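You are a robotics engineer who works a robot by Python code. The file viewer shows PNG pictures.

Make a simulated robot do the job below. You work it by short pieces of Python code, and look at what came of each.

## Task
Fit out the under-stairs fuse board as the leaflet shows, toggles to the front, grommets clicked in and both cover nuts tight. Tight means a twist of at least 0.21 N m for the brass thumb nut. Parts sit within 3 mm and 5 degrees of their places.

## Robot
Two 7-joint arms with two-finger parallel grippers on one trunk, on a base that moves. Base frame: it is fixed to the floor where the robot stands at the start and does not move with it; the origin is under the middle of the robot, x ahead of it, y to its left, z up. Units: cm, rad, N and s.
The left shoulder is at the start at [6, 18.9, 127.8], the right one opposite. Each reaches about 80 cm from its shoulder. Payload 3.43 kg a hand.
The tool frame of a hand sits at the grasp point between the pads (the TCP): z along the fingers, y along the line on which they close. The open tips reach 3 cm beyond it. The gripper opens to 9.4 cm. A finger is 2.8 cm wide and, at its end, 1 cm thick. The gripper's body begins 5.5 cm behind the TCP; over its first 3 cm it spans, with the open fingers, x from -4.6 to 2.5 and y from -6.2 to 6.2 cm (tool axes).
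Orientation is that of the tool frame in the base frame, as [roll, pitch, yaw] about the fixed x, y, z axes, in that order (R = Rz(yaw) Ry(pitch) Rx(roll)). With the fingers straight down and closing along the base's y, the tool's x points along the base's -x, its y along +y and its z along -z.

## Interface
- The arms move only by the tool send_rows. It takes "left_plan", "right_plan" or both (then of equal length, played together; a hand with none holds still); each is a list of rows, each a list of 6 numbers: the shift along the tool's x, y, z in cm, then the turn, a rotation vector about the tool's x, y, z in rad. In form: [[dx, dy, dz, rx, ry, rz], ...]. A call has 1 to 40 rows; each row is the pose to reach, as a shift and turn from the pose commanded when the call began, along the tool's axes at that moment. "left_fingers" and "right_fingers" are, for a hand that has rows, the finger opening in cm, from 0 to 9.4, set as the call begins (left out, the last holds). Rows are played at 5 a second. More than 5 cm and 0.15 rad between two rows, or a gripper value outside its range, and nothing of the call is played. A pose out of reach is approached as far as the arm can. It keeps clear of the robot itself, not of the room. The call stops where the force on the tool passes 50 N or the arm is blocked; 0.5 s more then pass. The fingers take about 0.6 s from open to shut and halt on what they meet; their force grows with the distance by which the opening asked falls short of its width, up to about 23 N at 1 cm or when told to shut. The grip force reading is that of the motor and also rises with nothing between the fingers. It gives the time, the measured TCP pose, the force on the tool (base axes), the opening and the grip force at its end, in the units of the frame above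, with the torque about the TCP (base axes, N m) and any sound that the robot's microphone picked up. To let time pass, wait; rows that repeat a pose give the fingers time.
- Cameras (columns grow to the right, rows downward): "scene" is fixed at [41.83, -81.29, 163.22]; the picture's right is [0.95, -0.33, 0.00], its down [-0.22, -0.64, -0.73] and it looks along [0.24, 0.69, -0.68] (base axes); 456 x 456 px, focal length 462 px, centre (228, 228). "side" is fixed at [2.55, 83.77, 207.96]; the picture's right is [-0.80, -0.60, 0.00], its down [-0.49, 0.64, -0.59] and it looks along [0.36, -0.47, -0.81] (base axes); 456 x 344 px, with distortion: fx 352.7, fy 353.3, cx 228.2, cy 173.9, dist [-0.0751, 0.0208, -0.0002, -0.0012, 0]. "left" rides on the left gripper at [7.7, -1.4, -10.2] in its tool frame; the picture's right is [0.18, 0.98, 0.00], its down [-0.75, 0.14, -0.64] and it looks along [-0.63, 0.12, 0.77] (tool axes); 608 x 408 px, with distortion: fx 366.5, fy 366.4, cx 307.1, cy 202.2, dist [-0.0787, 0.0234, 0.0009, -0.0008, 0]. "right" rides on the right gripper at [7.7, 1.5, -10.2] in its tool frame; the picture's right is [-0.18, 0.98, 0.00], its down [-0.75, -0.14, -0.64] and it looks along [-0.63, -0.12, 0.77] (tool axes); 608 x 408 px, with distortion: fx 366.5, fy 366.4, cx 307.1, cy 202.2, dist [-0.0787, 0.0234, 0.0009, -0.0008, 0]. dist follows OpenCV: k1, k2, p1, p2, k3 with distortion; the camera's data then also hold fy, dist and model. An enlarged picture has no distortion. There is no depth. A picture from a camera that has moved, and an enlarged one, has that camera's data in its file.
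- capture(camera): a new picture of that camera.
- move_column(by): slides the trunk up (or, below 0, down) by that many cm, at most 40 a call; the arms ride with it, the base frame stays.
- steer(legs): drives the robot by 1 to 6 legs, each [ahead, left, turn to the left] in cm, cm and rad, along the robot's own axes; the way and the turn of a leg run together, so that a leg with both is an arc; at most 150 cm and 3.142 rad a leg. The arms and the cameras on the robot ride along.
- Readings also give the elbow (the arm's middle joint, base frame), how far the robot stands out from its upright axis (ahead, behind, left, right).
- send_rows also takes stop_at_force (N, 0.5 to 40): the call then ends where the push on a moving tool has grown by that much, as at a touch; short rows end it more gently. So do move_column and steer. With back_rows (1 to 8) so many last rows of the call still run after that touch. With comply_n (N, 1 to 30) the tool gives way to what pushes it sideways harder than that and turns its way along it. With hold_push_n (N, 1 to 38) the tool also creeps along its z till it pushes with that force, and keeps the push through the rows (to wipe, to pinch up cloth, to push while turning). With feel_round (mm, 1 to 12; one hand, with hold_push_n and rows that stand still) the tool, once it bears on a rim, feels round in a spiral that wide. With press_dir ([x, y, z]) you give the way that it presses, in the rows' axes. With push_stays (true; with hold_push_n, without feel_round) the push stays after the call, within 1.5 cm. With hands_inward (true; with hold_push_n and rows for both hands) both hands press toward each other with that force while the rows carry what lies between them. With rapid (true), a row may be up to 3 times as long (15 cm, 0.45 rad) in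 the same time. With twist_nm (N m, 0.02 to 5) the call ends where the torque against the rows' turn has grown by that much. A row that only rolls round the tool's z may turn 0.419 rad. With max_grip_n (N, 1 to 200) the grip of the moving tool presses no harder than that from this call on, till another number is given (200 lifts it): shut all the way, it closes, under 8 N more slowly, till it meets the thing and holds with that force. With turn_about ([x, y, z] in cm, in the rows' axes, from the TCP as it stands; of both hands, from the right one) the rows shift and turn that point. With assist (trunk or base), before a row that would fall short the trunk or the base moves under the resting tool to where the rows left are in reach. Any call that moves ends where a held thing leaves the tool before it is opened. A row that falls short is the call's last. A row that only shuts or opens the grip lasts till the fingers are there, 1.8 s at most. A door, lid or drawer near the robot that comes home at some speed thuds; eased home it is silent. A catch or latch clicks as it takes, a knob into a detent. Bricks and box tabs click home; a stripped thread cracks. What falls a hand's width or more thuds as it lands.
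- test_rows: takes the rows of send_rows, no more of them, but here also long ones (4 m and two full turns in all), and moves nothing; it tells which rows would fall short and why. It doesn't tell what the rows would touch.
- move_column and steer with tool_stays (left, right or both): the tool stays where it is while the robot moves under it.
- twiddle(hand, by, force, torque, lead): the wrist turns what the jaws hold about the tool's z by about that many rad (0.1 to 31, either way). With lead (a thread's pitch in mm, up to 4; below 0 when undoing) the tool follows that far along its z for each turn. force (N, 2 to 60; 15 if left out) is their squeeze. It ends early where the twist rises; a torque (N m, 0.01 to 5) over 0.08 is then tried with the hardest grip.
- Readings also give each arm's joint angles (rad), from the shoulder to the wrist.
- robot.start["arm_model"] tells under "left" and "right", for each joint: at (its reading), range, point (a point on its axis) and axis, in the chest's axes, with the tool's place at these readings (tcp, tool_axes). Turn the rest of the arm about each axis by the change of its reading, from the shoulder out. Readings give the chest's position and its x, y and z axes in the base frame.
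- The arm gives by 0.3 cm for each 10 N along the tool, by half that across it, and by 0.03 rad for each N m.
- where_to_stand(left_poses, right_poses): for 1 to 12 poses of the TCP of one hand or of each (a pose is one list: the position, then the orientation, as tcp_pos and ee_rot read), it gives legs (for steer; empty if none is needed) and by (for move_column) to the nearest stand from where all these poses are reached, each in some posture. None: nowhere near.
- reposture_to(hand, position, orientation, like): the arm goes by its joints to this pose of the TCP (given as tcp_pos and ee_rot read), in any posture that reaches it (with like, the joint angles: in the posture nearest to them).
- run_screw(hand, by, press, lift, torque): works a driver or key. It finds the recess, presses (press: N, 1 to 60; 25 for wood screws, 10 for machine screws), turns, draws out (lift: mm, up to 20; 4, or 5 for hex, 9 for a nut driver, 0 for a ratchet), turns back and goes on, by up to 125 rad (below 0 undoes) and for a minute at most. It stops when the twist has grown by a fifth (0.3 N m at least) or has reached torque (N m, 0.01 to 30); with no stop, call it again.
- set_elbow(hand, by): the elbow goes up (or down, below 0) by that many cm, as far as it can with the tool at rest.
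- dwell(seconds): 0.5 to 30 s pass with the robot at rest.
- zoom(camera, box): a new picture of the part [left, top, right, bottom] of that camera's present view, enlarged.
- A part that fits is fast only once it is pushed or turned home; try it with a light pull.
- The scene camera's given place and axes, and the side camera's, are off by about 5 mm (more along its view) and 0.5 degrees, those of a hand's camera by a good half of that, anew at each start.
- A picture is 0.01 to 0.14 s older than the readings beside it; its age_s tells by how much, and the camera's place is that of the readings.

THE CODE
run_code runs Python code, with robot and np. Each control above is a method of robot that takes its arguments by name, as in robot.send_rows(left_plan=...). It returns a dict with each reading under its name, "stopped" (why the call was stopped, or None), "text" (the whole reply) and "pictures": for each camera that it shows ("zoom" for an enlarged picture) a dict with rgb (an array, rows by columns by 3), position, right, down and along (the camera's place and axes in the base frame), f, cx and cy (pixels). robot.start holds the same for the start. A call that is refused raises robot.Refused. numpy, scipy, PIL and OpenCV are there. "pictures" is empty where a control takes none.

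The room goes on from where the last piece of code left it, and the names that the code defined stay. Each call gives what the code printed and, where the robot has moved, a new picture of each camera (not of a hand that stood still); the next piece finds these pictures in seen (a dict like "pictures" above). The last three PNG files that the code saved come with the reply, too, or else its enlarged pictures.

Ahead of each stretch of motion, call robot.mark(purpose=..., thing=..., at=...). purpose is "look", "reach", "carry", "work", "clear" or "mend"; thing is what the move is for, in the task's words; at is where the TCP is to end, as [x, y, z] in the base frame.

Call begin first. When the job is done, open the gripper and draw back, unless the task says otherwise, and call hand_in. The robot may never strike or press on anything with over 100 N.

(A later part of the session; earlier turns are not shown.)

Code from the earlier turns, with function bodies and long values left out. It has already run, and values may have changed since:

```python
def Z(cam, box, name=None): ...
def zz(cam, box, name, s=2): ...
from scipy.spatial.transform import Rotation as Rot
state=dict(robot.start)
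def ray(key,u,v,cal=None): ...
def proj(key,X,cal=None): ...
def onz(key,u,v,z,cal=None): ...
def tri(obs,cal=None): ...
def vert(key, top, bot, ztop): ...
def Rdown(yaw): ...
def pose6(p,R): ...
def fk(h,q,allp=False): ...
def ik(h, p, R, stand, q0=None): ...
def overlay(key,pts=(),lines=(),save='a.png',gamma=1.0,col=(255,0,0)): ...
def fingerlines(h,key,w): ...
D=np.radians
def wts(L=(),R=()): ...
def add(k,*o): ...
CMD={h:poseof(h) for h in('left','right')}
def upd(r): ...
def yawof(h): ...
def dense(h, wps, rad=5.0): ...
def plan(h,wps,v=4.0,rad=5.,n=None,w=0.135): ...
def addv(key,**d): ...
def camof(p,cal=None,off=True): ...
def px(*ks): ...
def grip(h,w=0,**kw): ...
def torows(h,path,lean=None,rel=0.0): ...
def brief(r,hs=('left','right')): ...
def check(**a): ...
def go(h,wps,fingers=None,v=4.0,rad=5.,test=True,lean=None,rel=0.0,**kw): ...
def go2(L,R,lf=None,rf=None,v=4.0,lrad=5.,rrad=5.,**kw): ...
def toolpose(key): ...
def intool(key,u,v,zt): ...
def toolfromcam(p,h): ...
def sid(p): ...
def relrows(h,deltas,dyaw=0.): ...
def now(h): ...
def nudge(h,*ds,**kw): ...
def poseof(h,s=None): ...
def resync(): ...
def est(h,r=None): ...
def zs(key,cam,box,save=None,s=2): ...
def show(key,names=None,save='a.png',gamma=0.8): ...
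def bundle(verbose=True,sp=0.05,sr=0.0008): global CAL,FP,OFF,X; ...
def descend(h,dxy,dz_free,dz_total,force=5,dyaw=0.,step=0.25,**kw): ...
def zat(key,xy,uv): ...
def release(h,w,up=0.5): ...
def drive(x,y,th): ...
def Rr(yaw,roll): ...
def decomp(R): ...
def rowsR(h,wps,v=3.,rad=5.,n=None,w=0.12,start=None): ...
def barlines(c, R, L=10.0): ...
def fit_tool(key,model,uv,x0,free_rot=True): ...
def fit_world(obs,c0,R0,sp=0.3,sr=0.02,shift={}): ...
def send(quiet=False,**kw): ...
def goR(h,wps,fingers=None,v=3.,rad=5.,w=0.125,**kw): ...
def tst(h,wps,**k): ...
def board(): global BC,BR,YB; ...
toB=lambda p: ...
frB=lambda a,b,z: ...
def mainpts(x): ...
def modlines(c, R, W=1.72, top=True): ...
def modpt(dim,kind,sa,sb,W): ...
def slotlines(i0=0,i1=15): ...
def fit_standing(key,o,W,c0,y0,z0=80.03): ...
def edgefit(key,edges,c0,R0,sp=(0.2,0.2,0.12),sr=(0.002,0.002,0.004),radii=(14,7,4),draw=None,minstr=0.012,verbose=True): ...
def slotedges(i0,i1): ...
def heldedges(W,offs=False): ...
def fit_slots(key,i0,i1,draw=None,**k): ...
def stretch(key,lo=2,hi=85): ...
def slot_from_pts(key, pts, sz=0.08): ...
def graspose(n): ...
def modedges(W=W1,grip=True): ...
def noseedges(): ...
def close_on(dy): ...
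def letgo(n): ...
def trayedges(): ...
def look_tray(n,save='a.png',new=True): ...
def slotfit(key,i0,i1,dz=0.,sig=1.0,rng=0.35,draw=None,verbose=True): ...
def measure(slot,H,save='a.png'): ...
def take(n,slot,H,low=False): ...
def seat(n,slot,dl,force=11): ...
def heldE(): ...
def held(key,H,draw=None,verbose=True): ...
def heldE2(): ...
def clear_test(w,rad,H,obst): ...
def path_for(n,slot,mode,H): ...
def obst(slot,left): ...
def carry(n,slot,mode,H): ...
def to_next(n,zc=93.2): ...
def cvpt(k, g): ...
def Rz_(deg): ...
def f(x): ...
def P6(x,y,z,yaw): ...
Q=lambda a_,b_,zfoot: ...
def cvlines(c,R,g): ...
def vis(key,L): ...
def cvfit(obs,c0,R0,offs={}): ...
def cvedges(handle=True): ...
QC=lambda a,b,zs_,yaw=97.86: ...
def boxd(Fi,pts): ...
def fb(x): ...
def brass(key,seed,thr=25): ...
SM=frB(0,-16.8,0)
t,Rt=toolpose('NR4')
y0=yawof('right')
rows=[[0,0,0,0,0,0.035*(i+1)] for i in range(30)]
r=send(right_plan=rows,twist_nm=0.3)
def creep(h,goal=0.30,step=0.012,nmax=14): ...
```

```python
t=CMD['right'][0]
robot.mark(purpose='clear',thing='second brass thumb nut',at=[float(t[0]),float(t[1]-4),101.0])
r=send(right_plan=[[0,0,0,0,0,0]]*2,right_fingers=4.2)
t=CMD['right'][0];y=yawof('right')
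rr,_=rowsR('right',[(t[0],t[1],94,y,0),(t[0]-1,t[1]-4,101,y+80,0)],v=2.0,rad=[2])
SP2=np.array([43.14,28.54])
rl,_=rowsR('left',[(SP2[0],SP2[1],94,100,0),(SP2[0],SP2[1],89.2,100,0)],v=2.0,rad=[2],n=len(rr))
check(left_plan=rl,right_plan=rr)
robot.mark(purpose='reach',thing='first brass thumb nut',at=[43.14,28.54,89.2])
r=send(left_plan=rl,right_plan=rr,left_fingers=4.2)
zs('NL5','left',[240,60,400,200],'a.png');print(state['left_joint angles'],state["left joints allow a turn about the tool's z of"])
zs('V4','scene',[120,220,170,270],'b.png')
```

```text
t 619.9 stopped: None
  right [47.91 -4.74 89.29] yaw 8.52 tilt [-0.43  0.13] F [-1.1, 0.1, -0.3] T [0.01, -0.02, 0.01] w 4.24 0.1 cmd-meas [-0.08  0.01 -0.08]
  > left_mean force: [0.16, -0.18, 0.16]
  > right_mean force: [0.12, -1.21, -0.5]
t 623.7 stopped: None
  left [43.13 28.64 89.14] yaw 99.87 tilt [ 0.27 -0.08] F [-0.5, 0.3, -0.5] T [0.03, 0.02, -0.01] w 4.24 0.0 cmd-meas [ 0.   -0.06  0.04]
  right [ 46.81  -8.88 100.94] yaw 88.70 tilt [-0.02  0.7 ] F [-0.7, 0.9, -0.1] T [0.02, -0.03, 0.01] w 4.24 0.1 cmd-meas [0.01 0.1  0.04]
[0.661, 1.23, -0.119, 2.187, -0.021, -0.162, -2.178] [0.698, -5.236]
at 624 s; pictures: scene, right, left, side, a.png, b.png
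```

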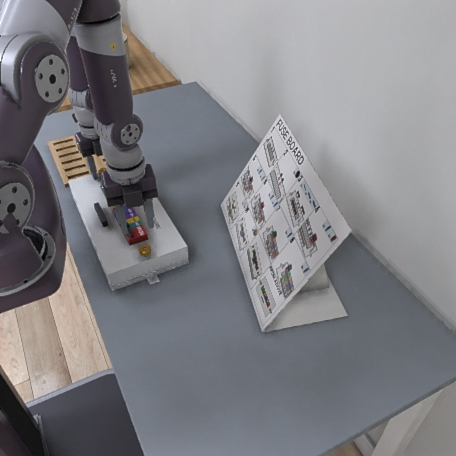

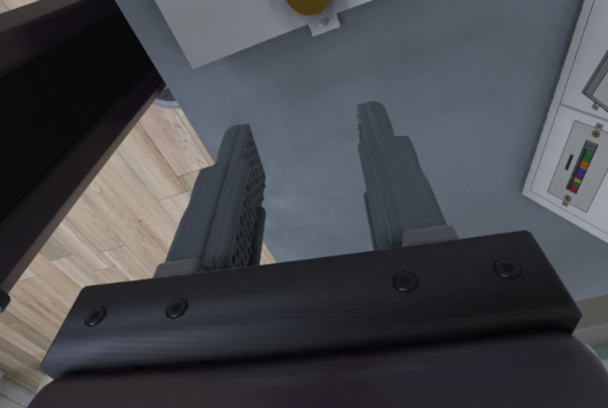

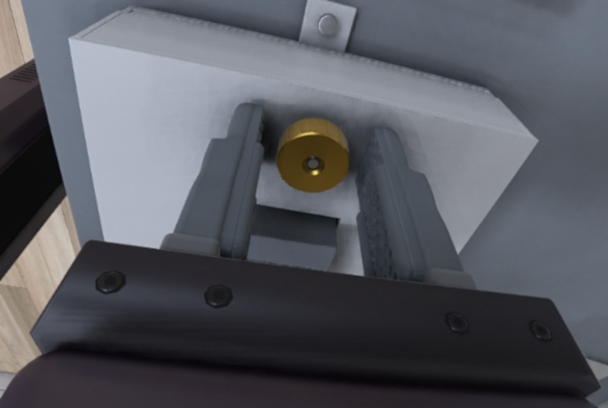

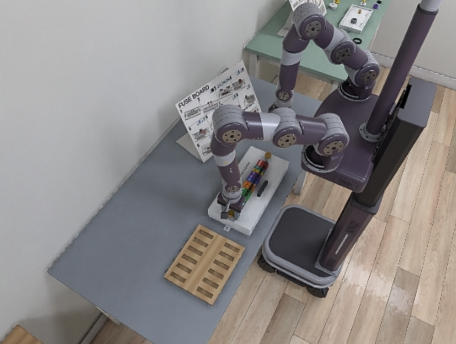

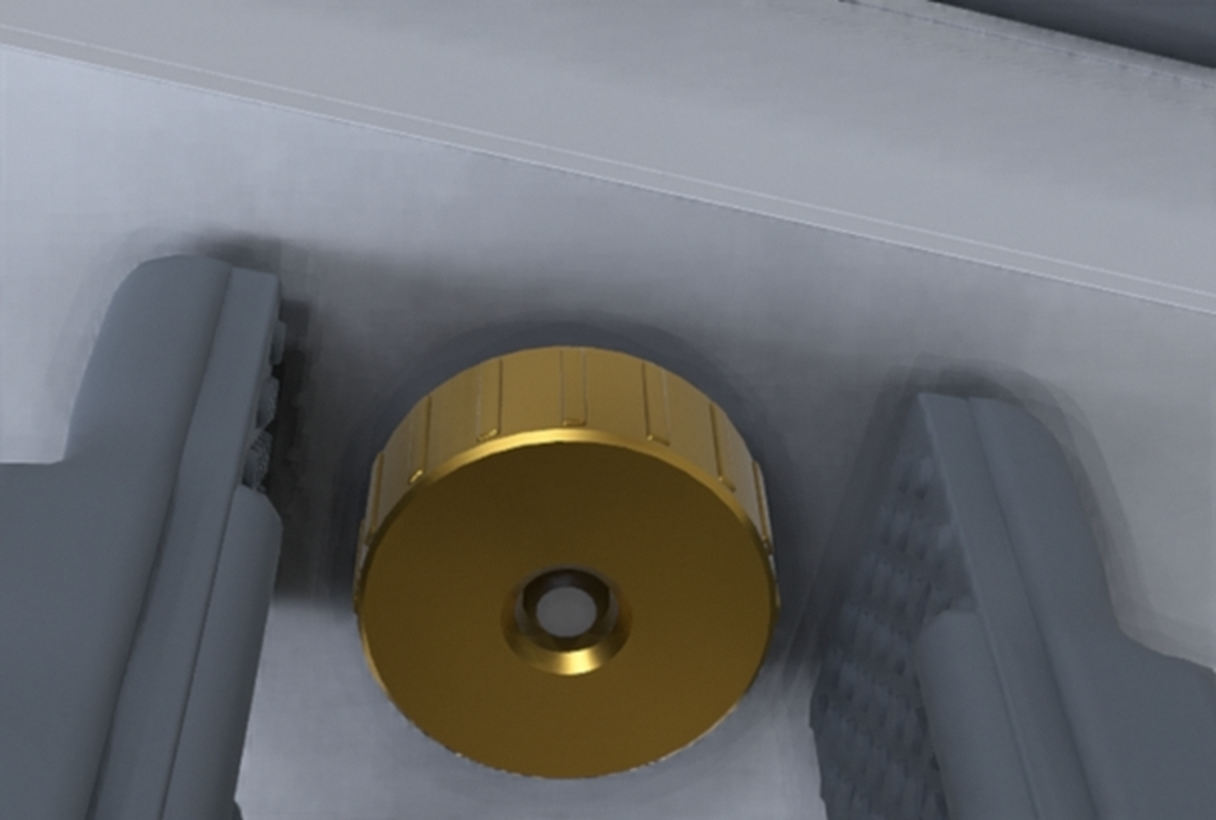

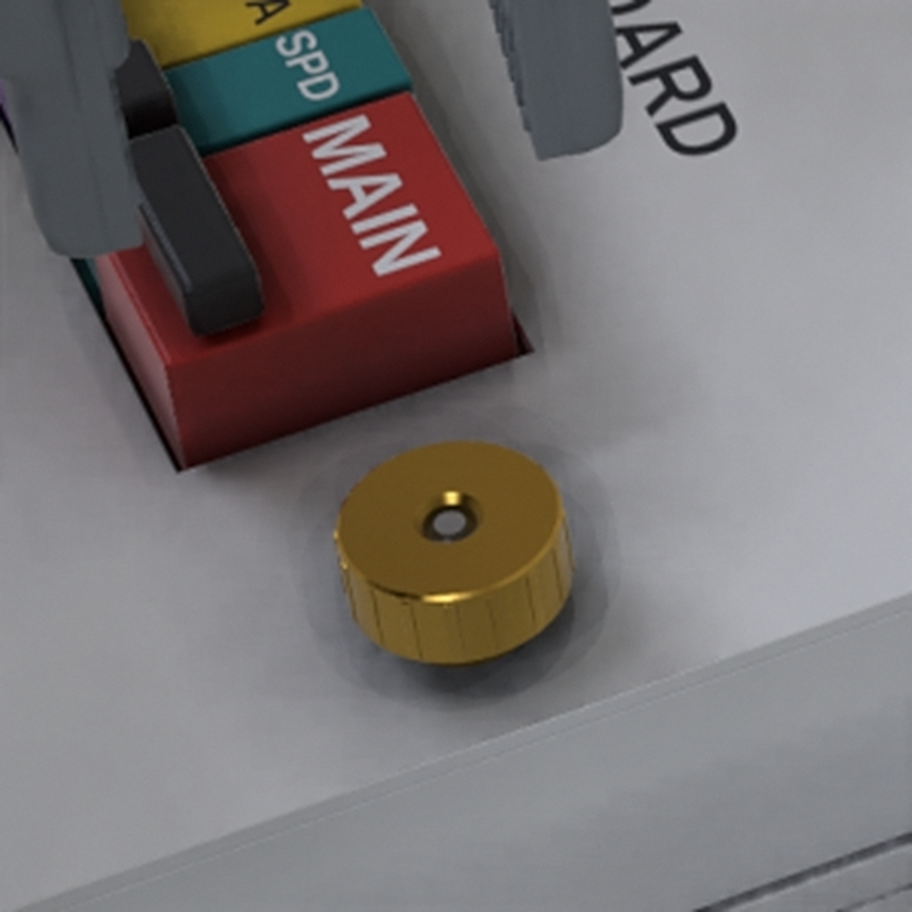

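```python
p=intool('NL5',567,620,1.68);print(p)
robot.mark(purpose='work',thing='first brass thumb nut',at=[43.14,28.54,89.2])
r=send(left_plan=[[float(p[0])*0.8,float(p[1])*0.8,0,0,0,0]]*2,left_fingers=0,max_grip_n=200)
if state['left_finger_force']<20: r=grip('left')
zs('NL6','left',[240,60,400,200],'b.png');print(yawof('left'))
tz=creep('left',step=0.015)
zs('NL7','left',[240,60,400,200],'a.png')
```

```text
[-0.08  0.01  1.68]
t 624.5 stopped: None
  left [43.13 28.53 89.09] yaw 100.00 tilt [-0.11  0.06] F [-2.1, 1.1, -0.1] T [0.08, 0.02, 0.04] w 2.62 22.8 cmd-meas [ 0.03 -0.01  0.09]
99.99973982771343
[(0.015, np.float64(99.61), 0.25, 2.62), (0.025, np.float64(99.05), 0.24, 2.67), (0.035, np.float64(98.53), 0.28, 2.67), (0.045, np.float64(97.92), 0.33, 2.68)]
at 627 s; pictures: scene, left, side, b.png, a.png
```

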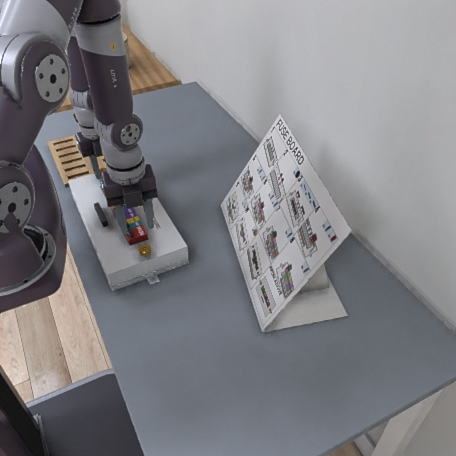

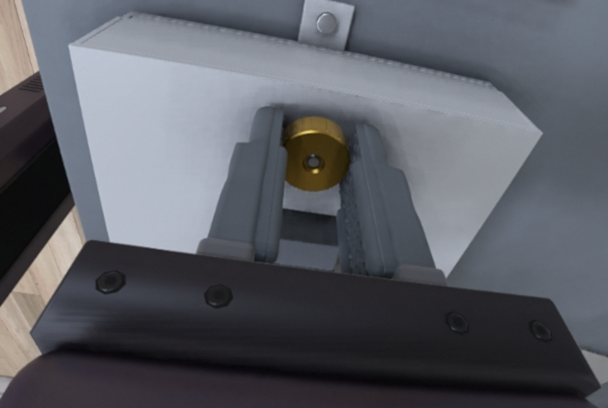

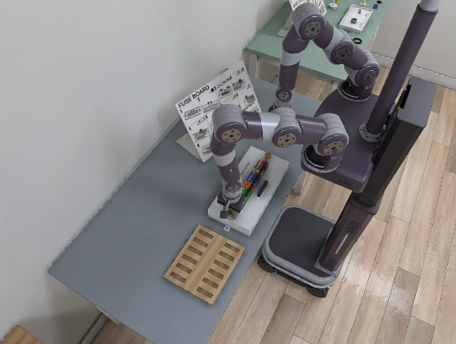

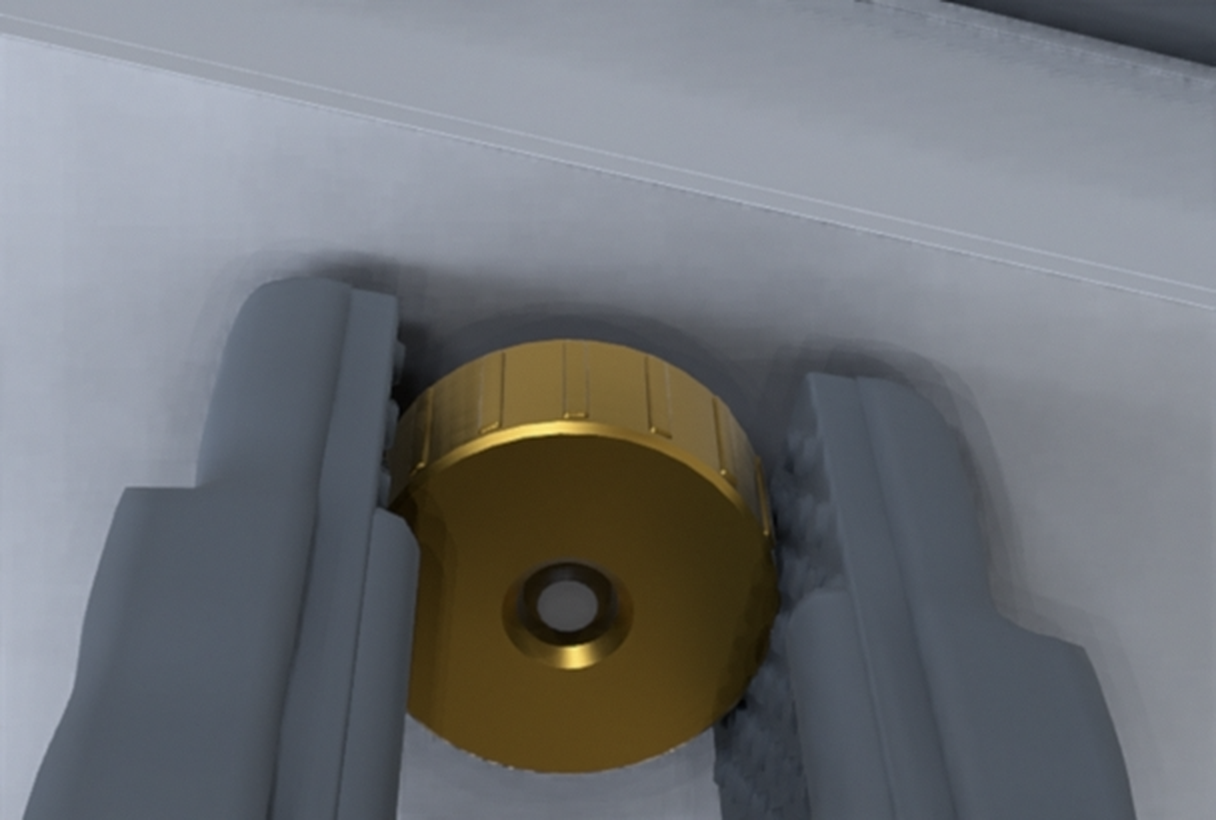

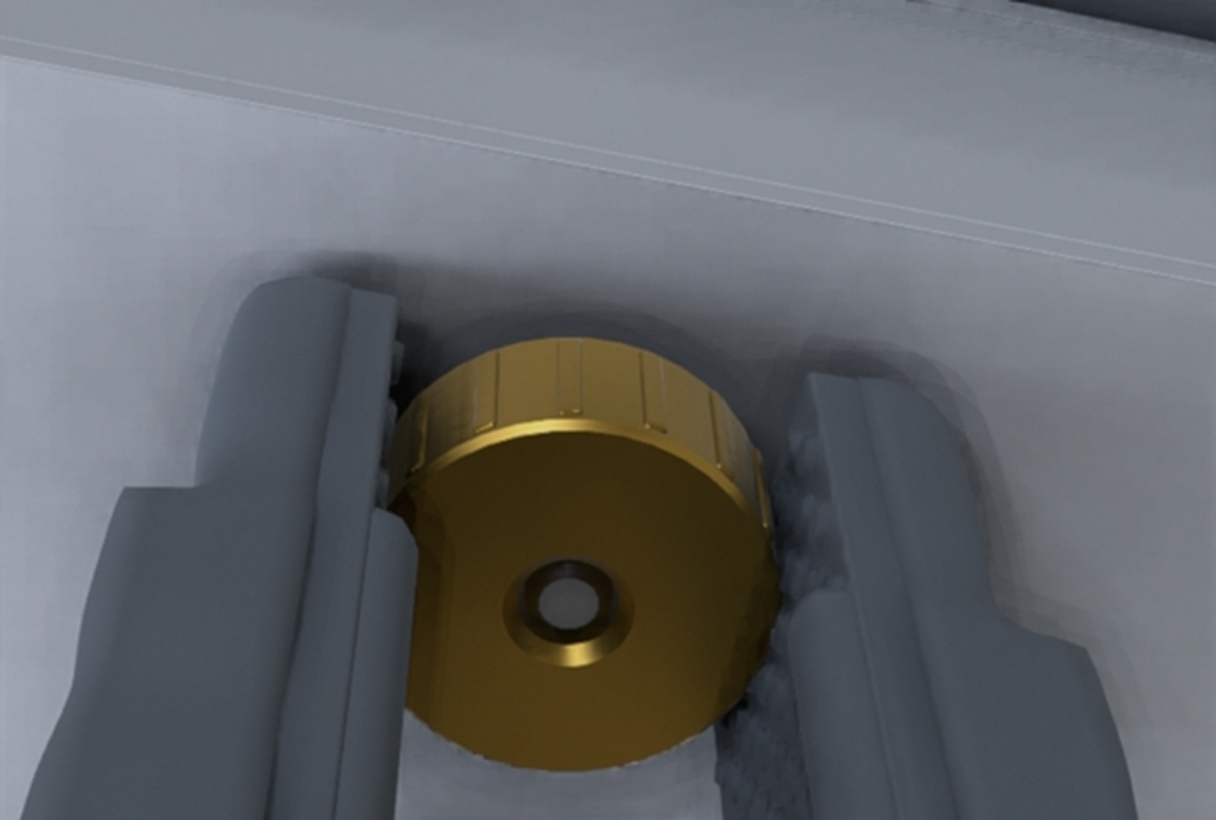

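```python
robot.mark(purpose='clear',thing='brass thumb nuts',at=[39.0,38.0,102.0])
r=send(left_plan=[[0,0,0,0,0,0]]*2,left_fingers=4.4)
t=CMD['left'][0];y=yawof('left')
rl,_=rowsR('left',[(t[0],t[1],95,y,0),(39,38,102,y+15,0)],v=2.4,rad=[2.5])
rr,_=rowsR('right',[(52,-22,103,110,0)],v=2.4,n=len(rl))
check(left_plan=rl,right_plan=rr)
r=send(left_plan=rl,right_plan=rr)
zs('F1','scene',[55,150,205,300],'a.png');zs('F2','side',[200,140,295,235],'b.png');zs('F3','side',[176,60,266,165],'c.png')
```

```text
t 627.3 stopped: None
  left [43.06 28.38 89.12] yaw 97.43 tilt [-0.11  0.05] F [-0.3, 0.4, 0.1] T [0.03, 0.01, -0.01] w 4.38 0.1 cmd-meas [0.1  0.14 0.06]
  > left_mean force: [1.05, 0.57, -0.3]
  > right_mean force: [0.09, -0.25, -0.09]
t 630.7 stopped: None
  left [ 38.97  37.91 102.07] yaw 112.12 tilt [ 0.03 -0.07] F [-0.5, -0.7, -0.2] T [-0.01, -0.04, 0.03] w 4.38 0.1 cmd-meas [ 0.02  0.06 -0.05]
  right [ 52.09 -22.16 102.84] yaw 109.95 tilt [0.1  0.54] F [0.8, 0.2, 0.1] T [0.03, 0.01, 0.0] w 4.24 0.1 cmd-meas [-0.06  0.1   0.11]
at 631 s; pictures: scene, right, left, side, a.png, b.png, c.png
```

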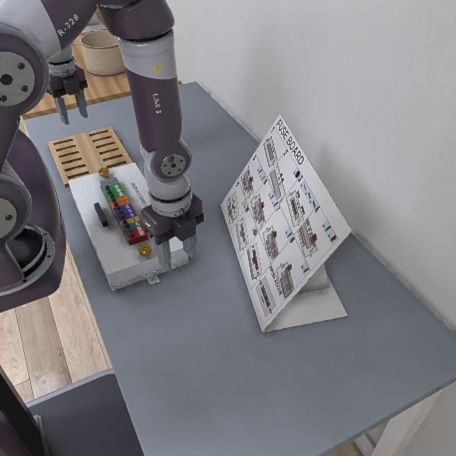

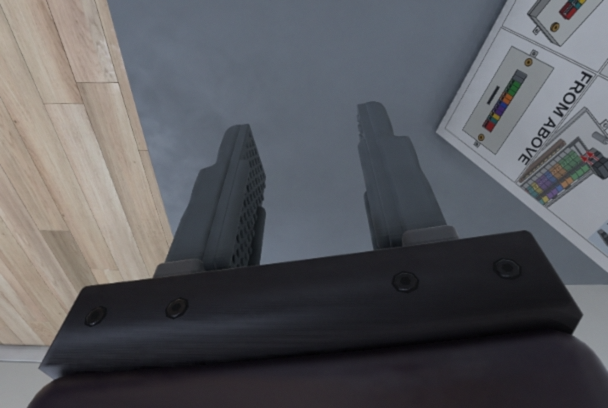

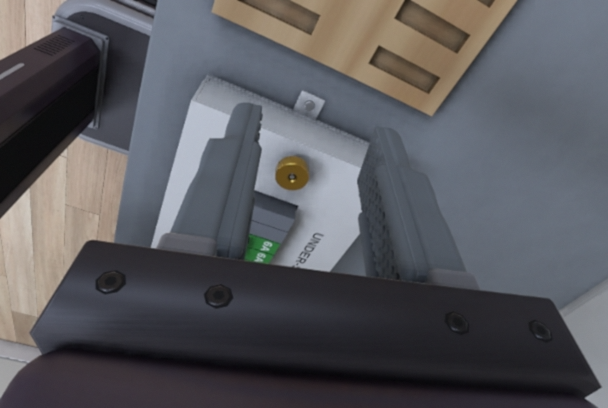

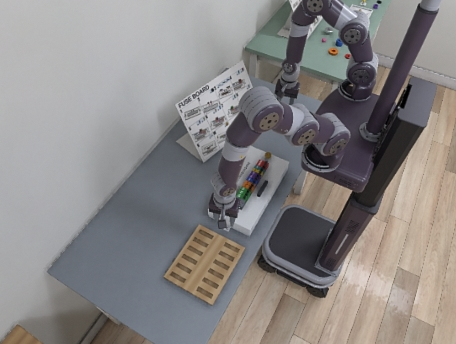

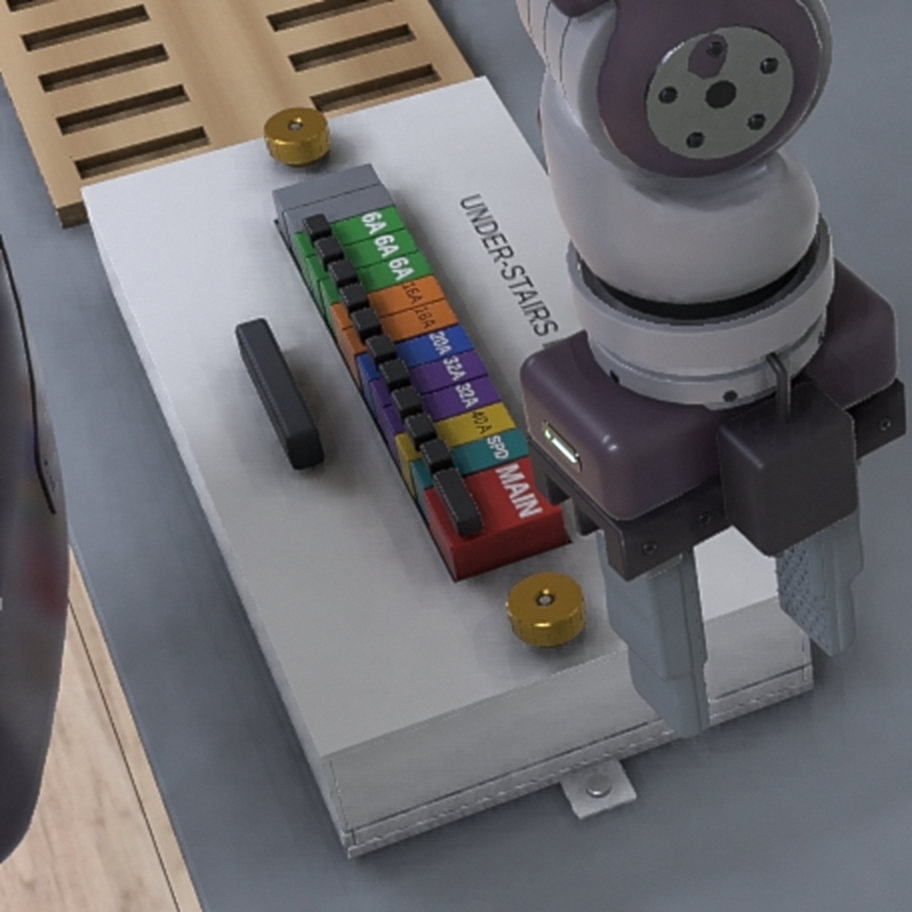

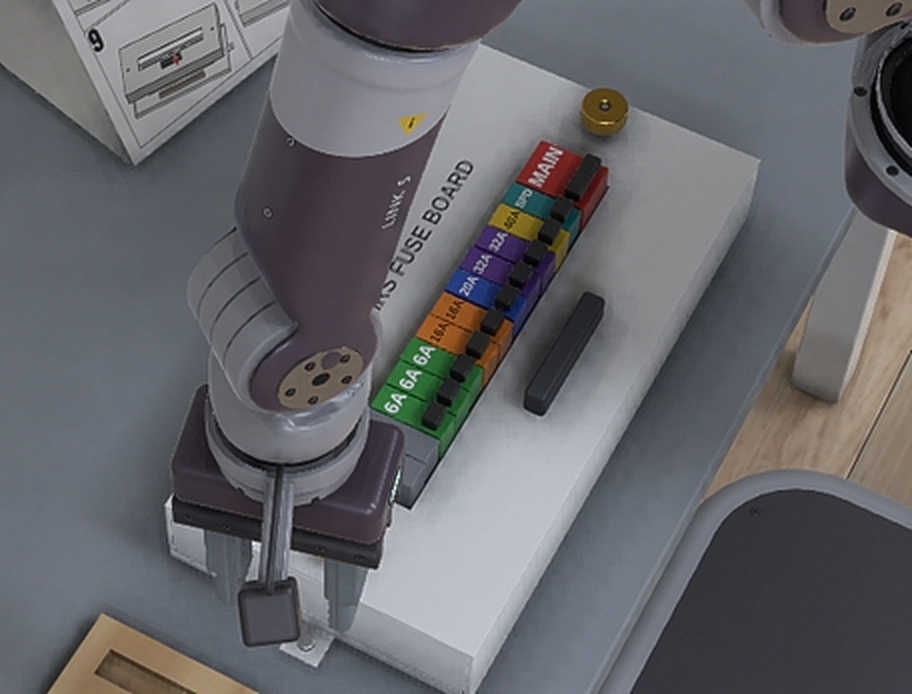

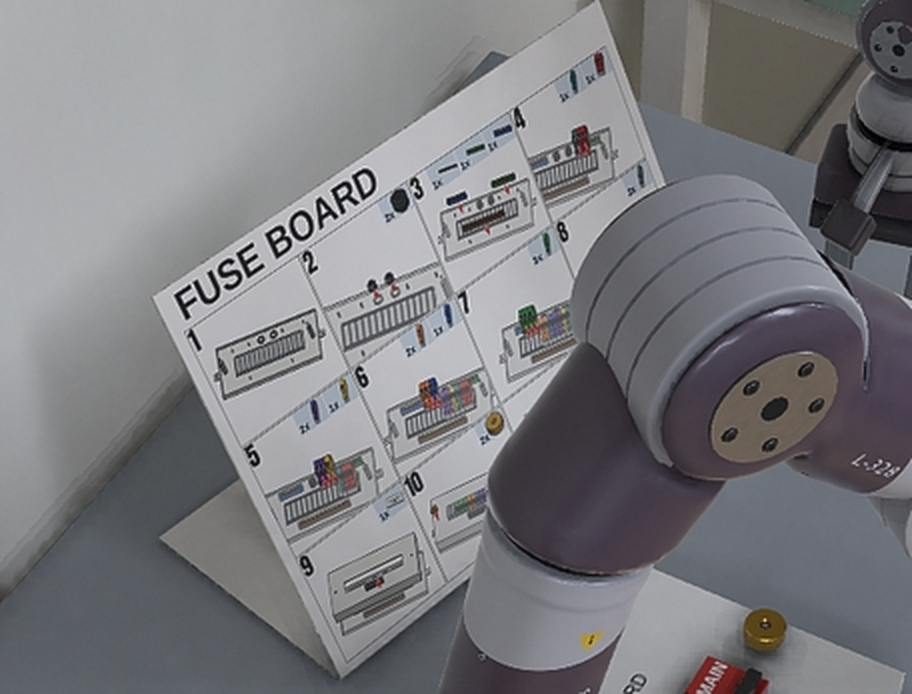

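```python
zs('F4','right',[445,30,580,170],'a.png');print(state['left_width'],state['right_width'])
```

```text
4.38 4.24
at 631 s; pictures: a.png
```

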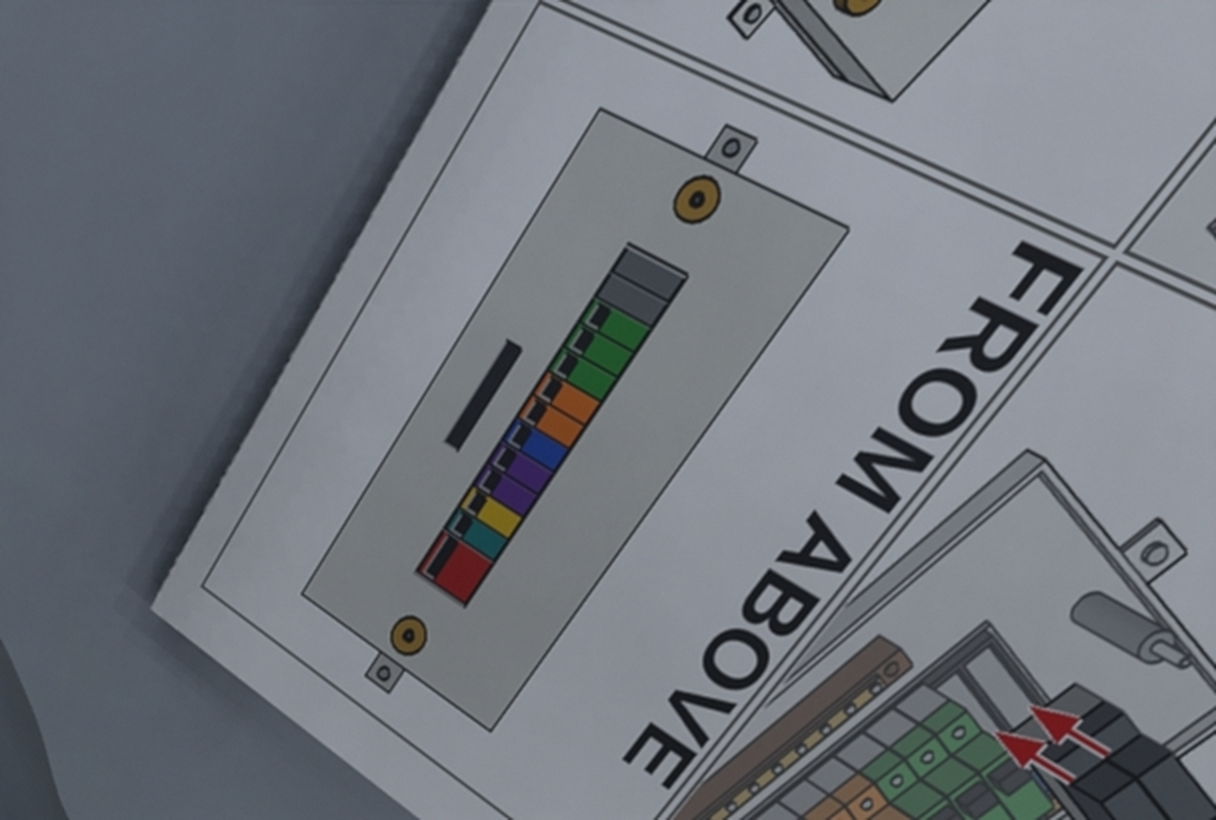

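Request:
hand_in()

```text
Handed in.
```

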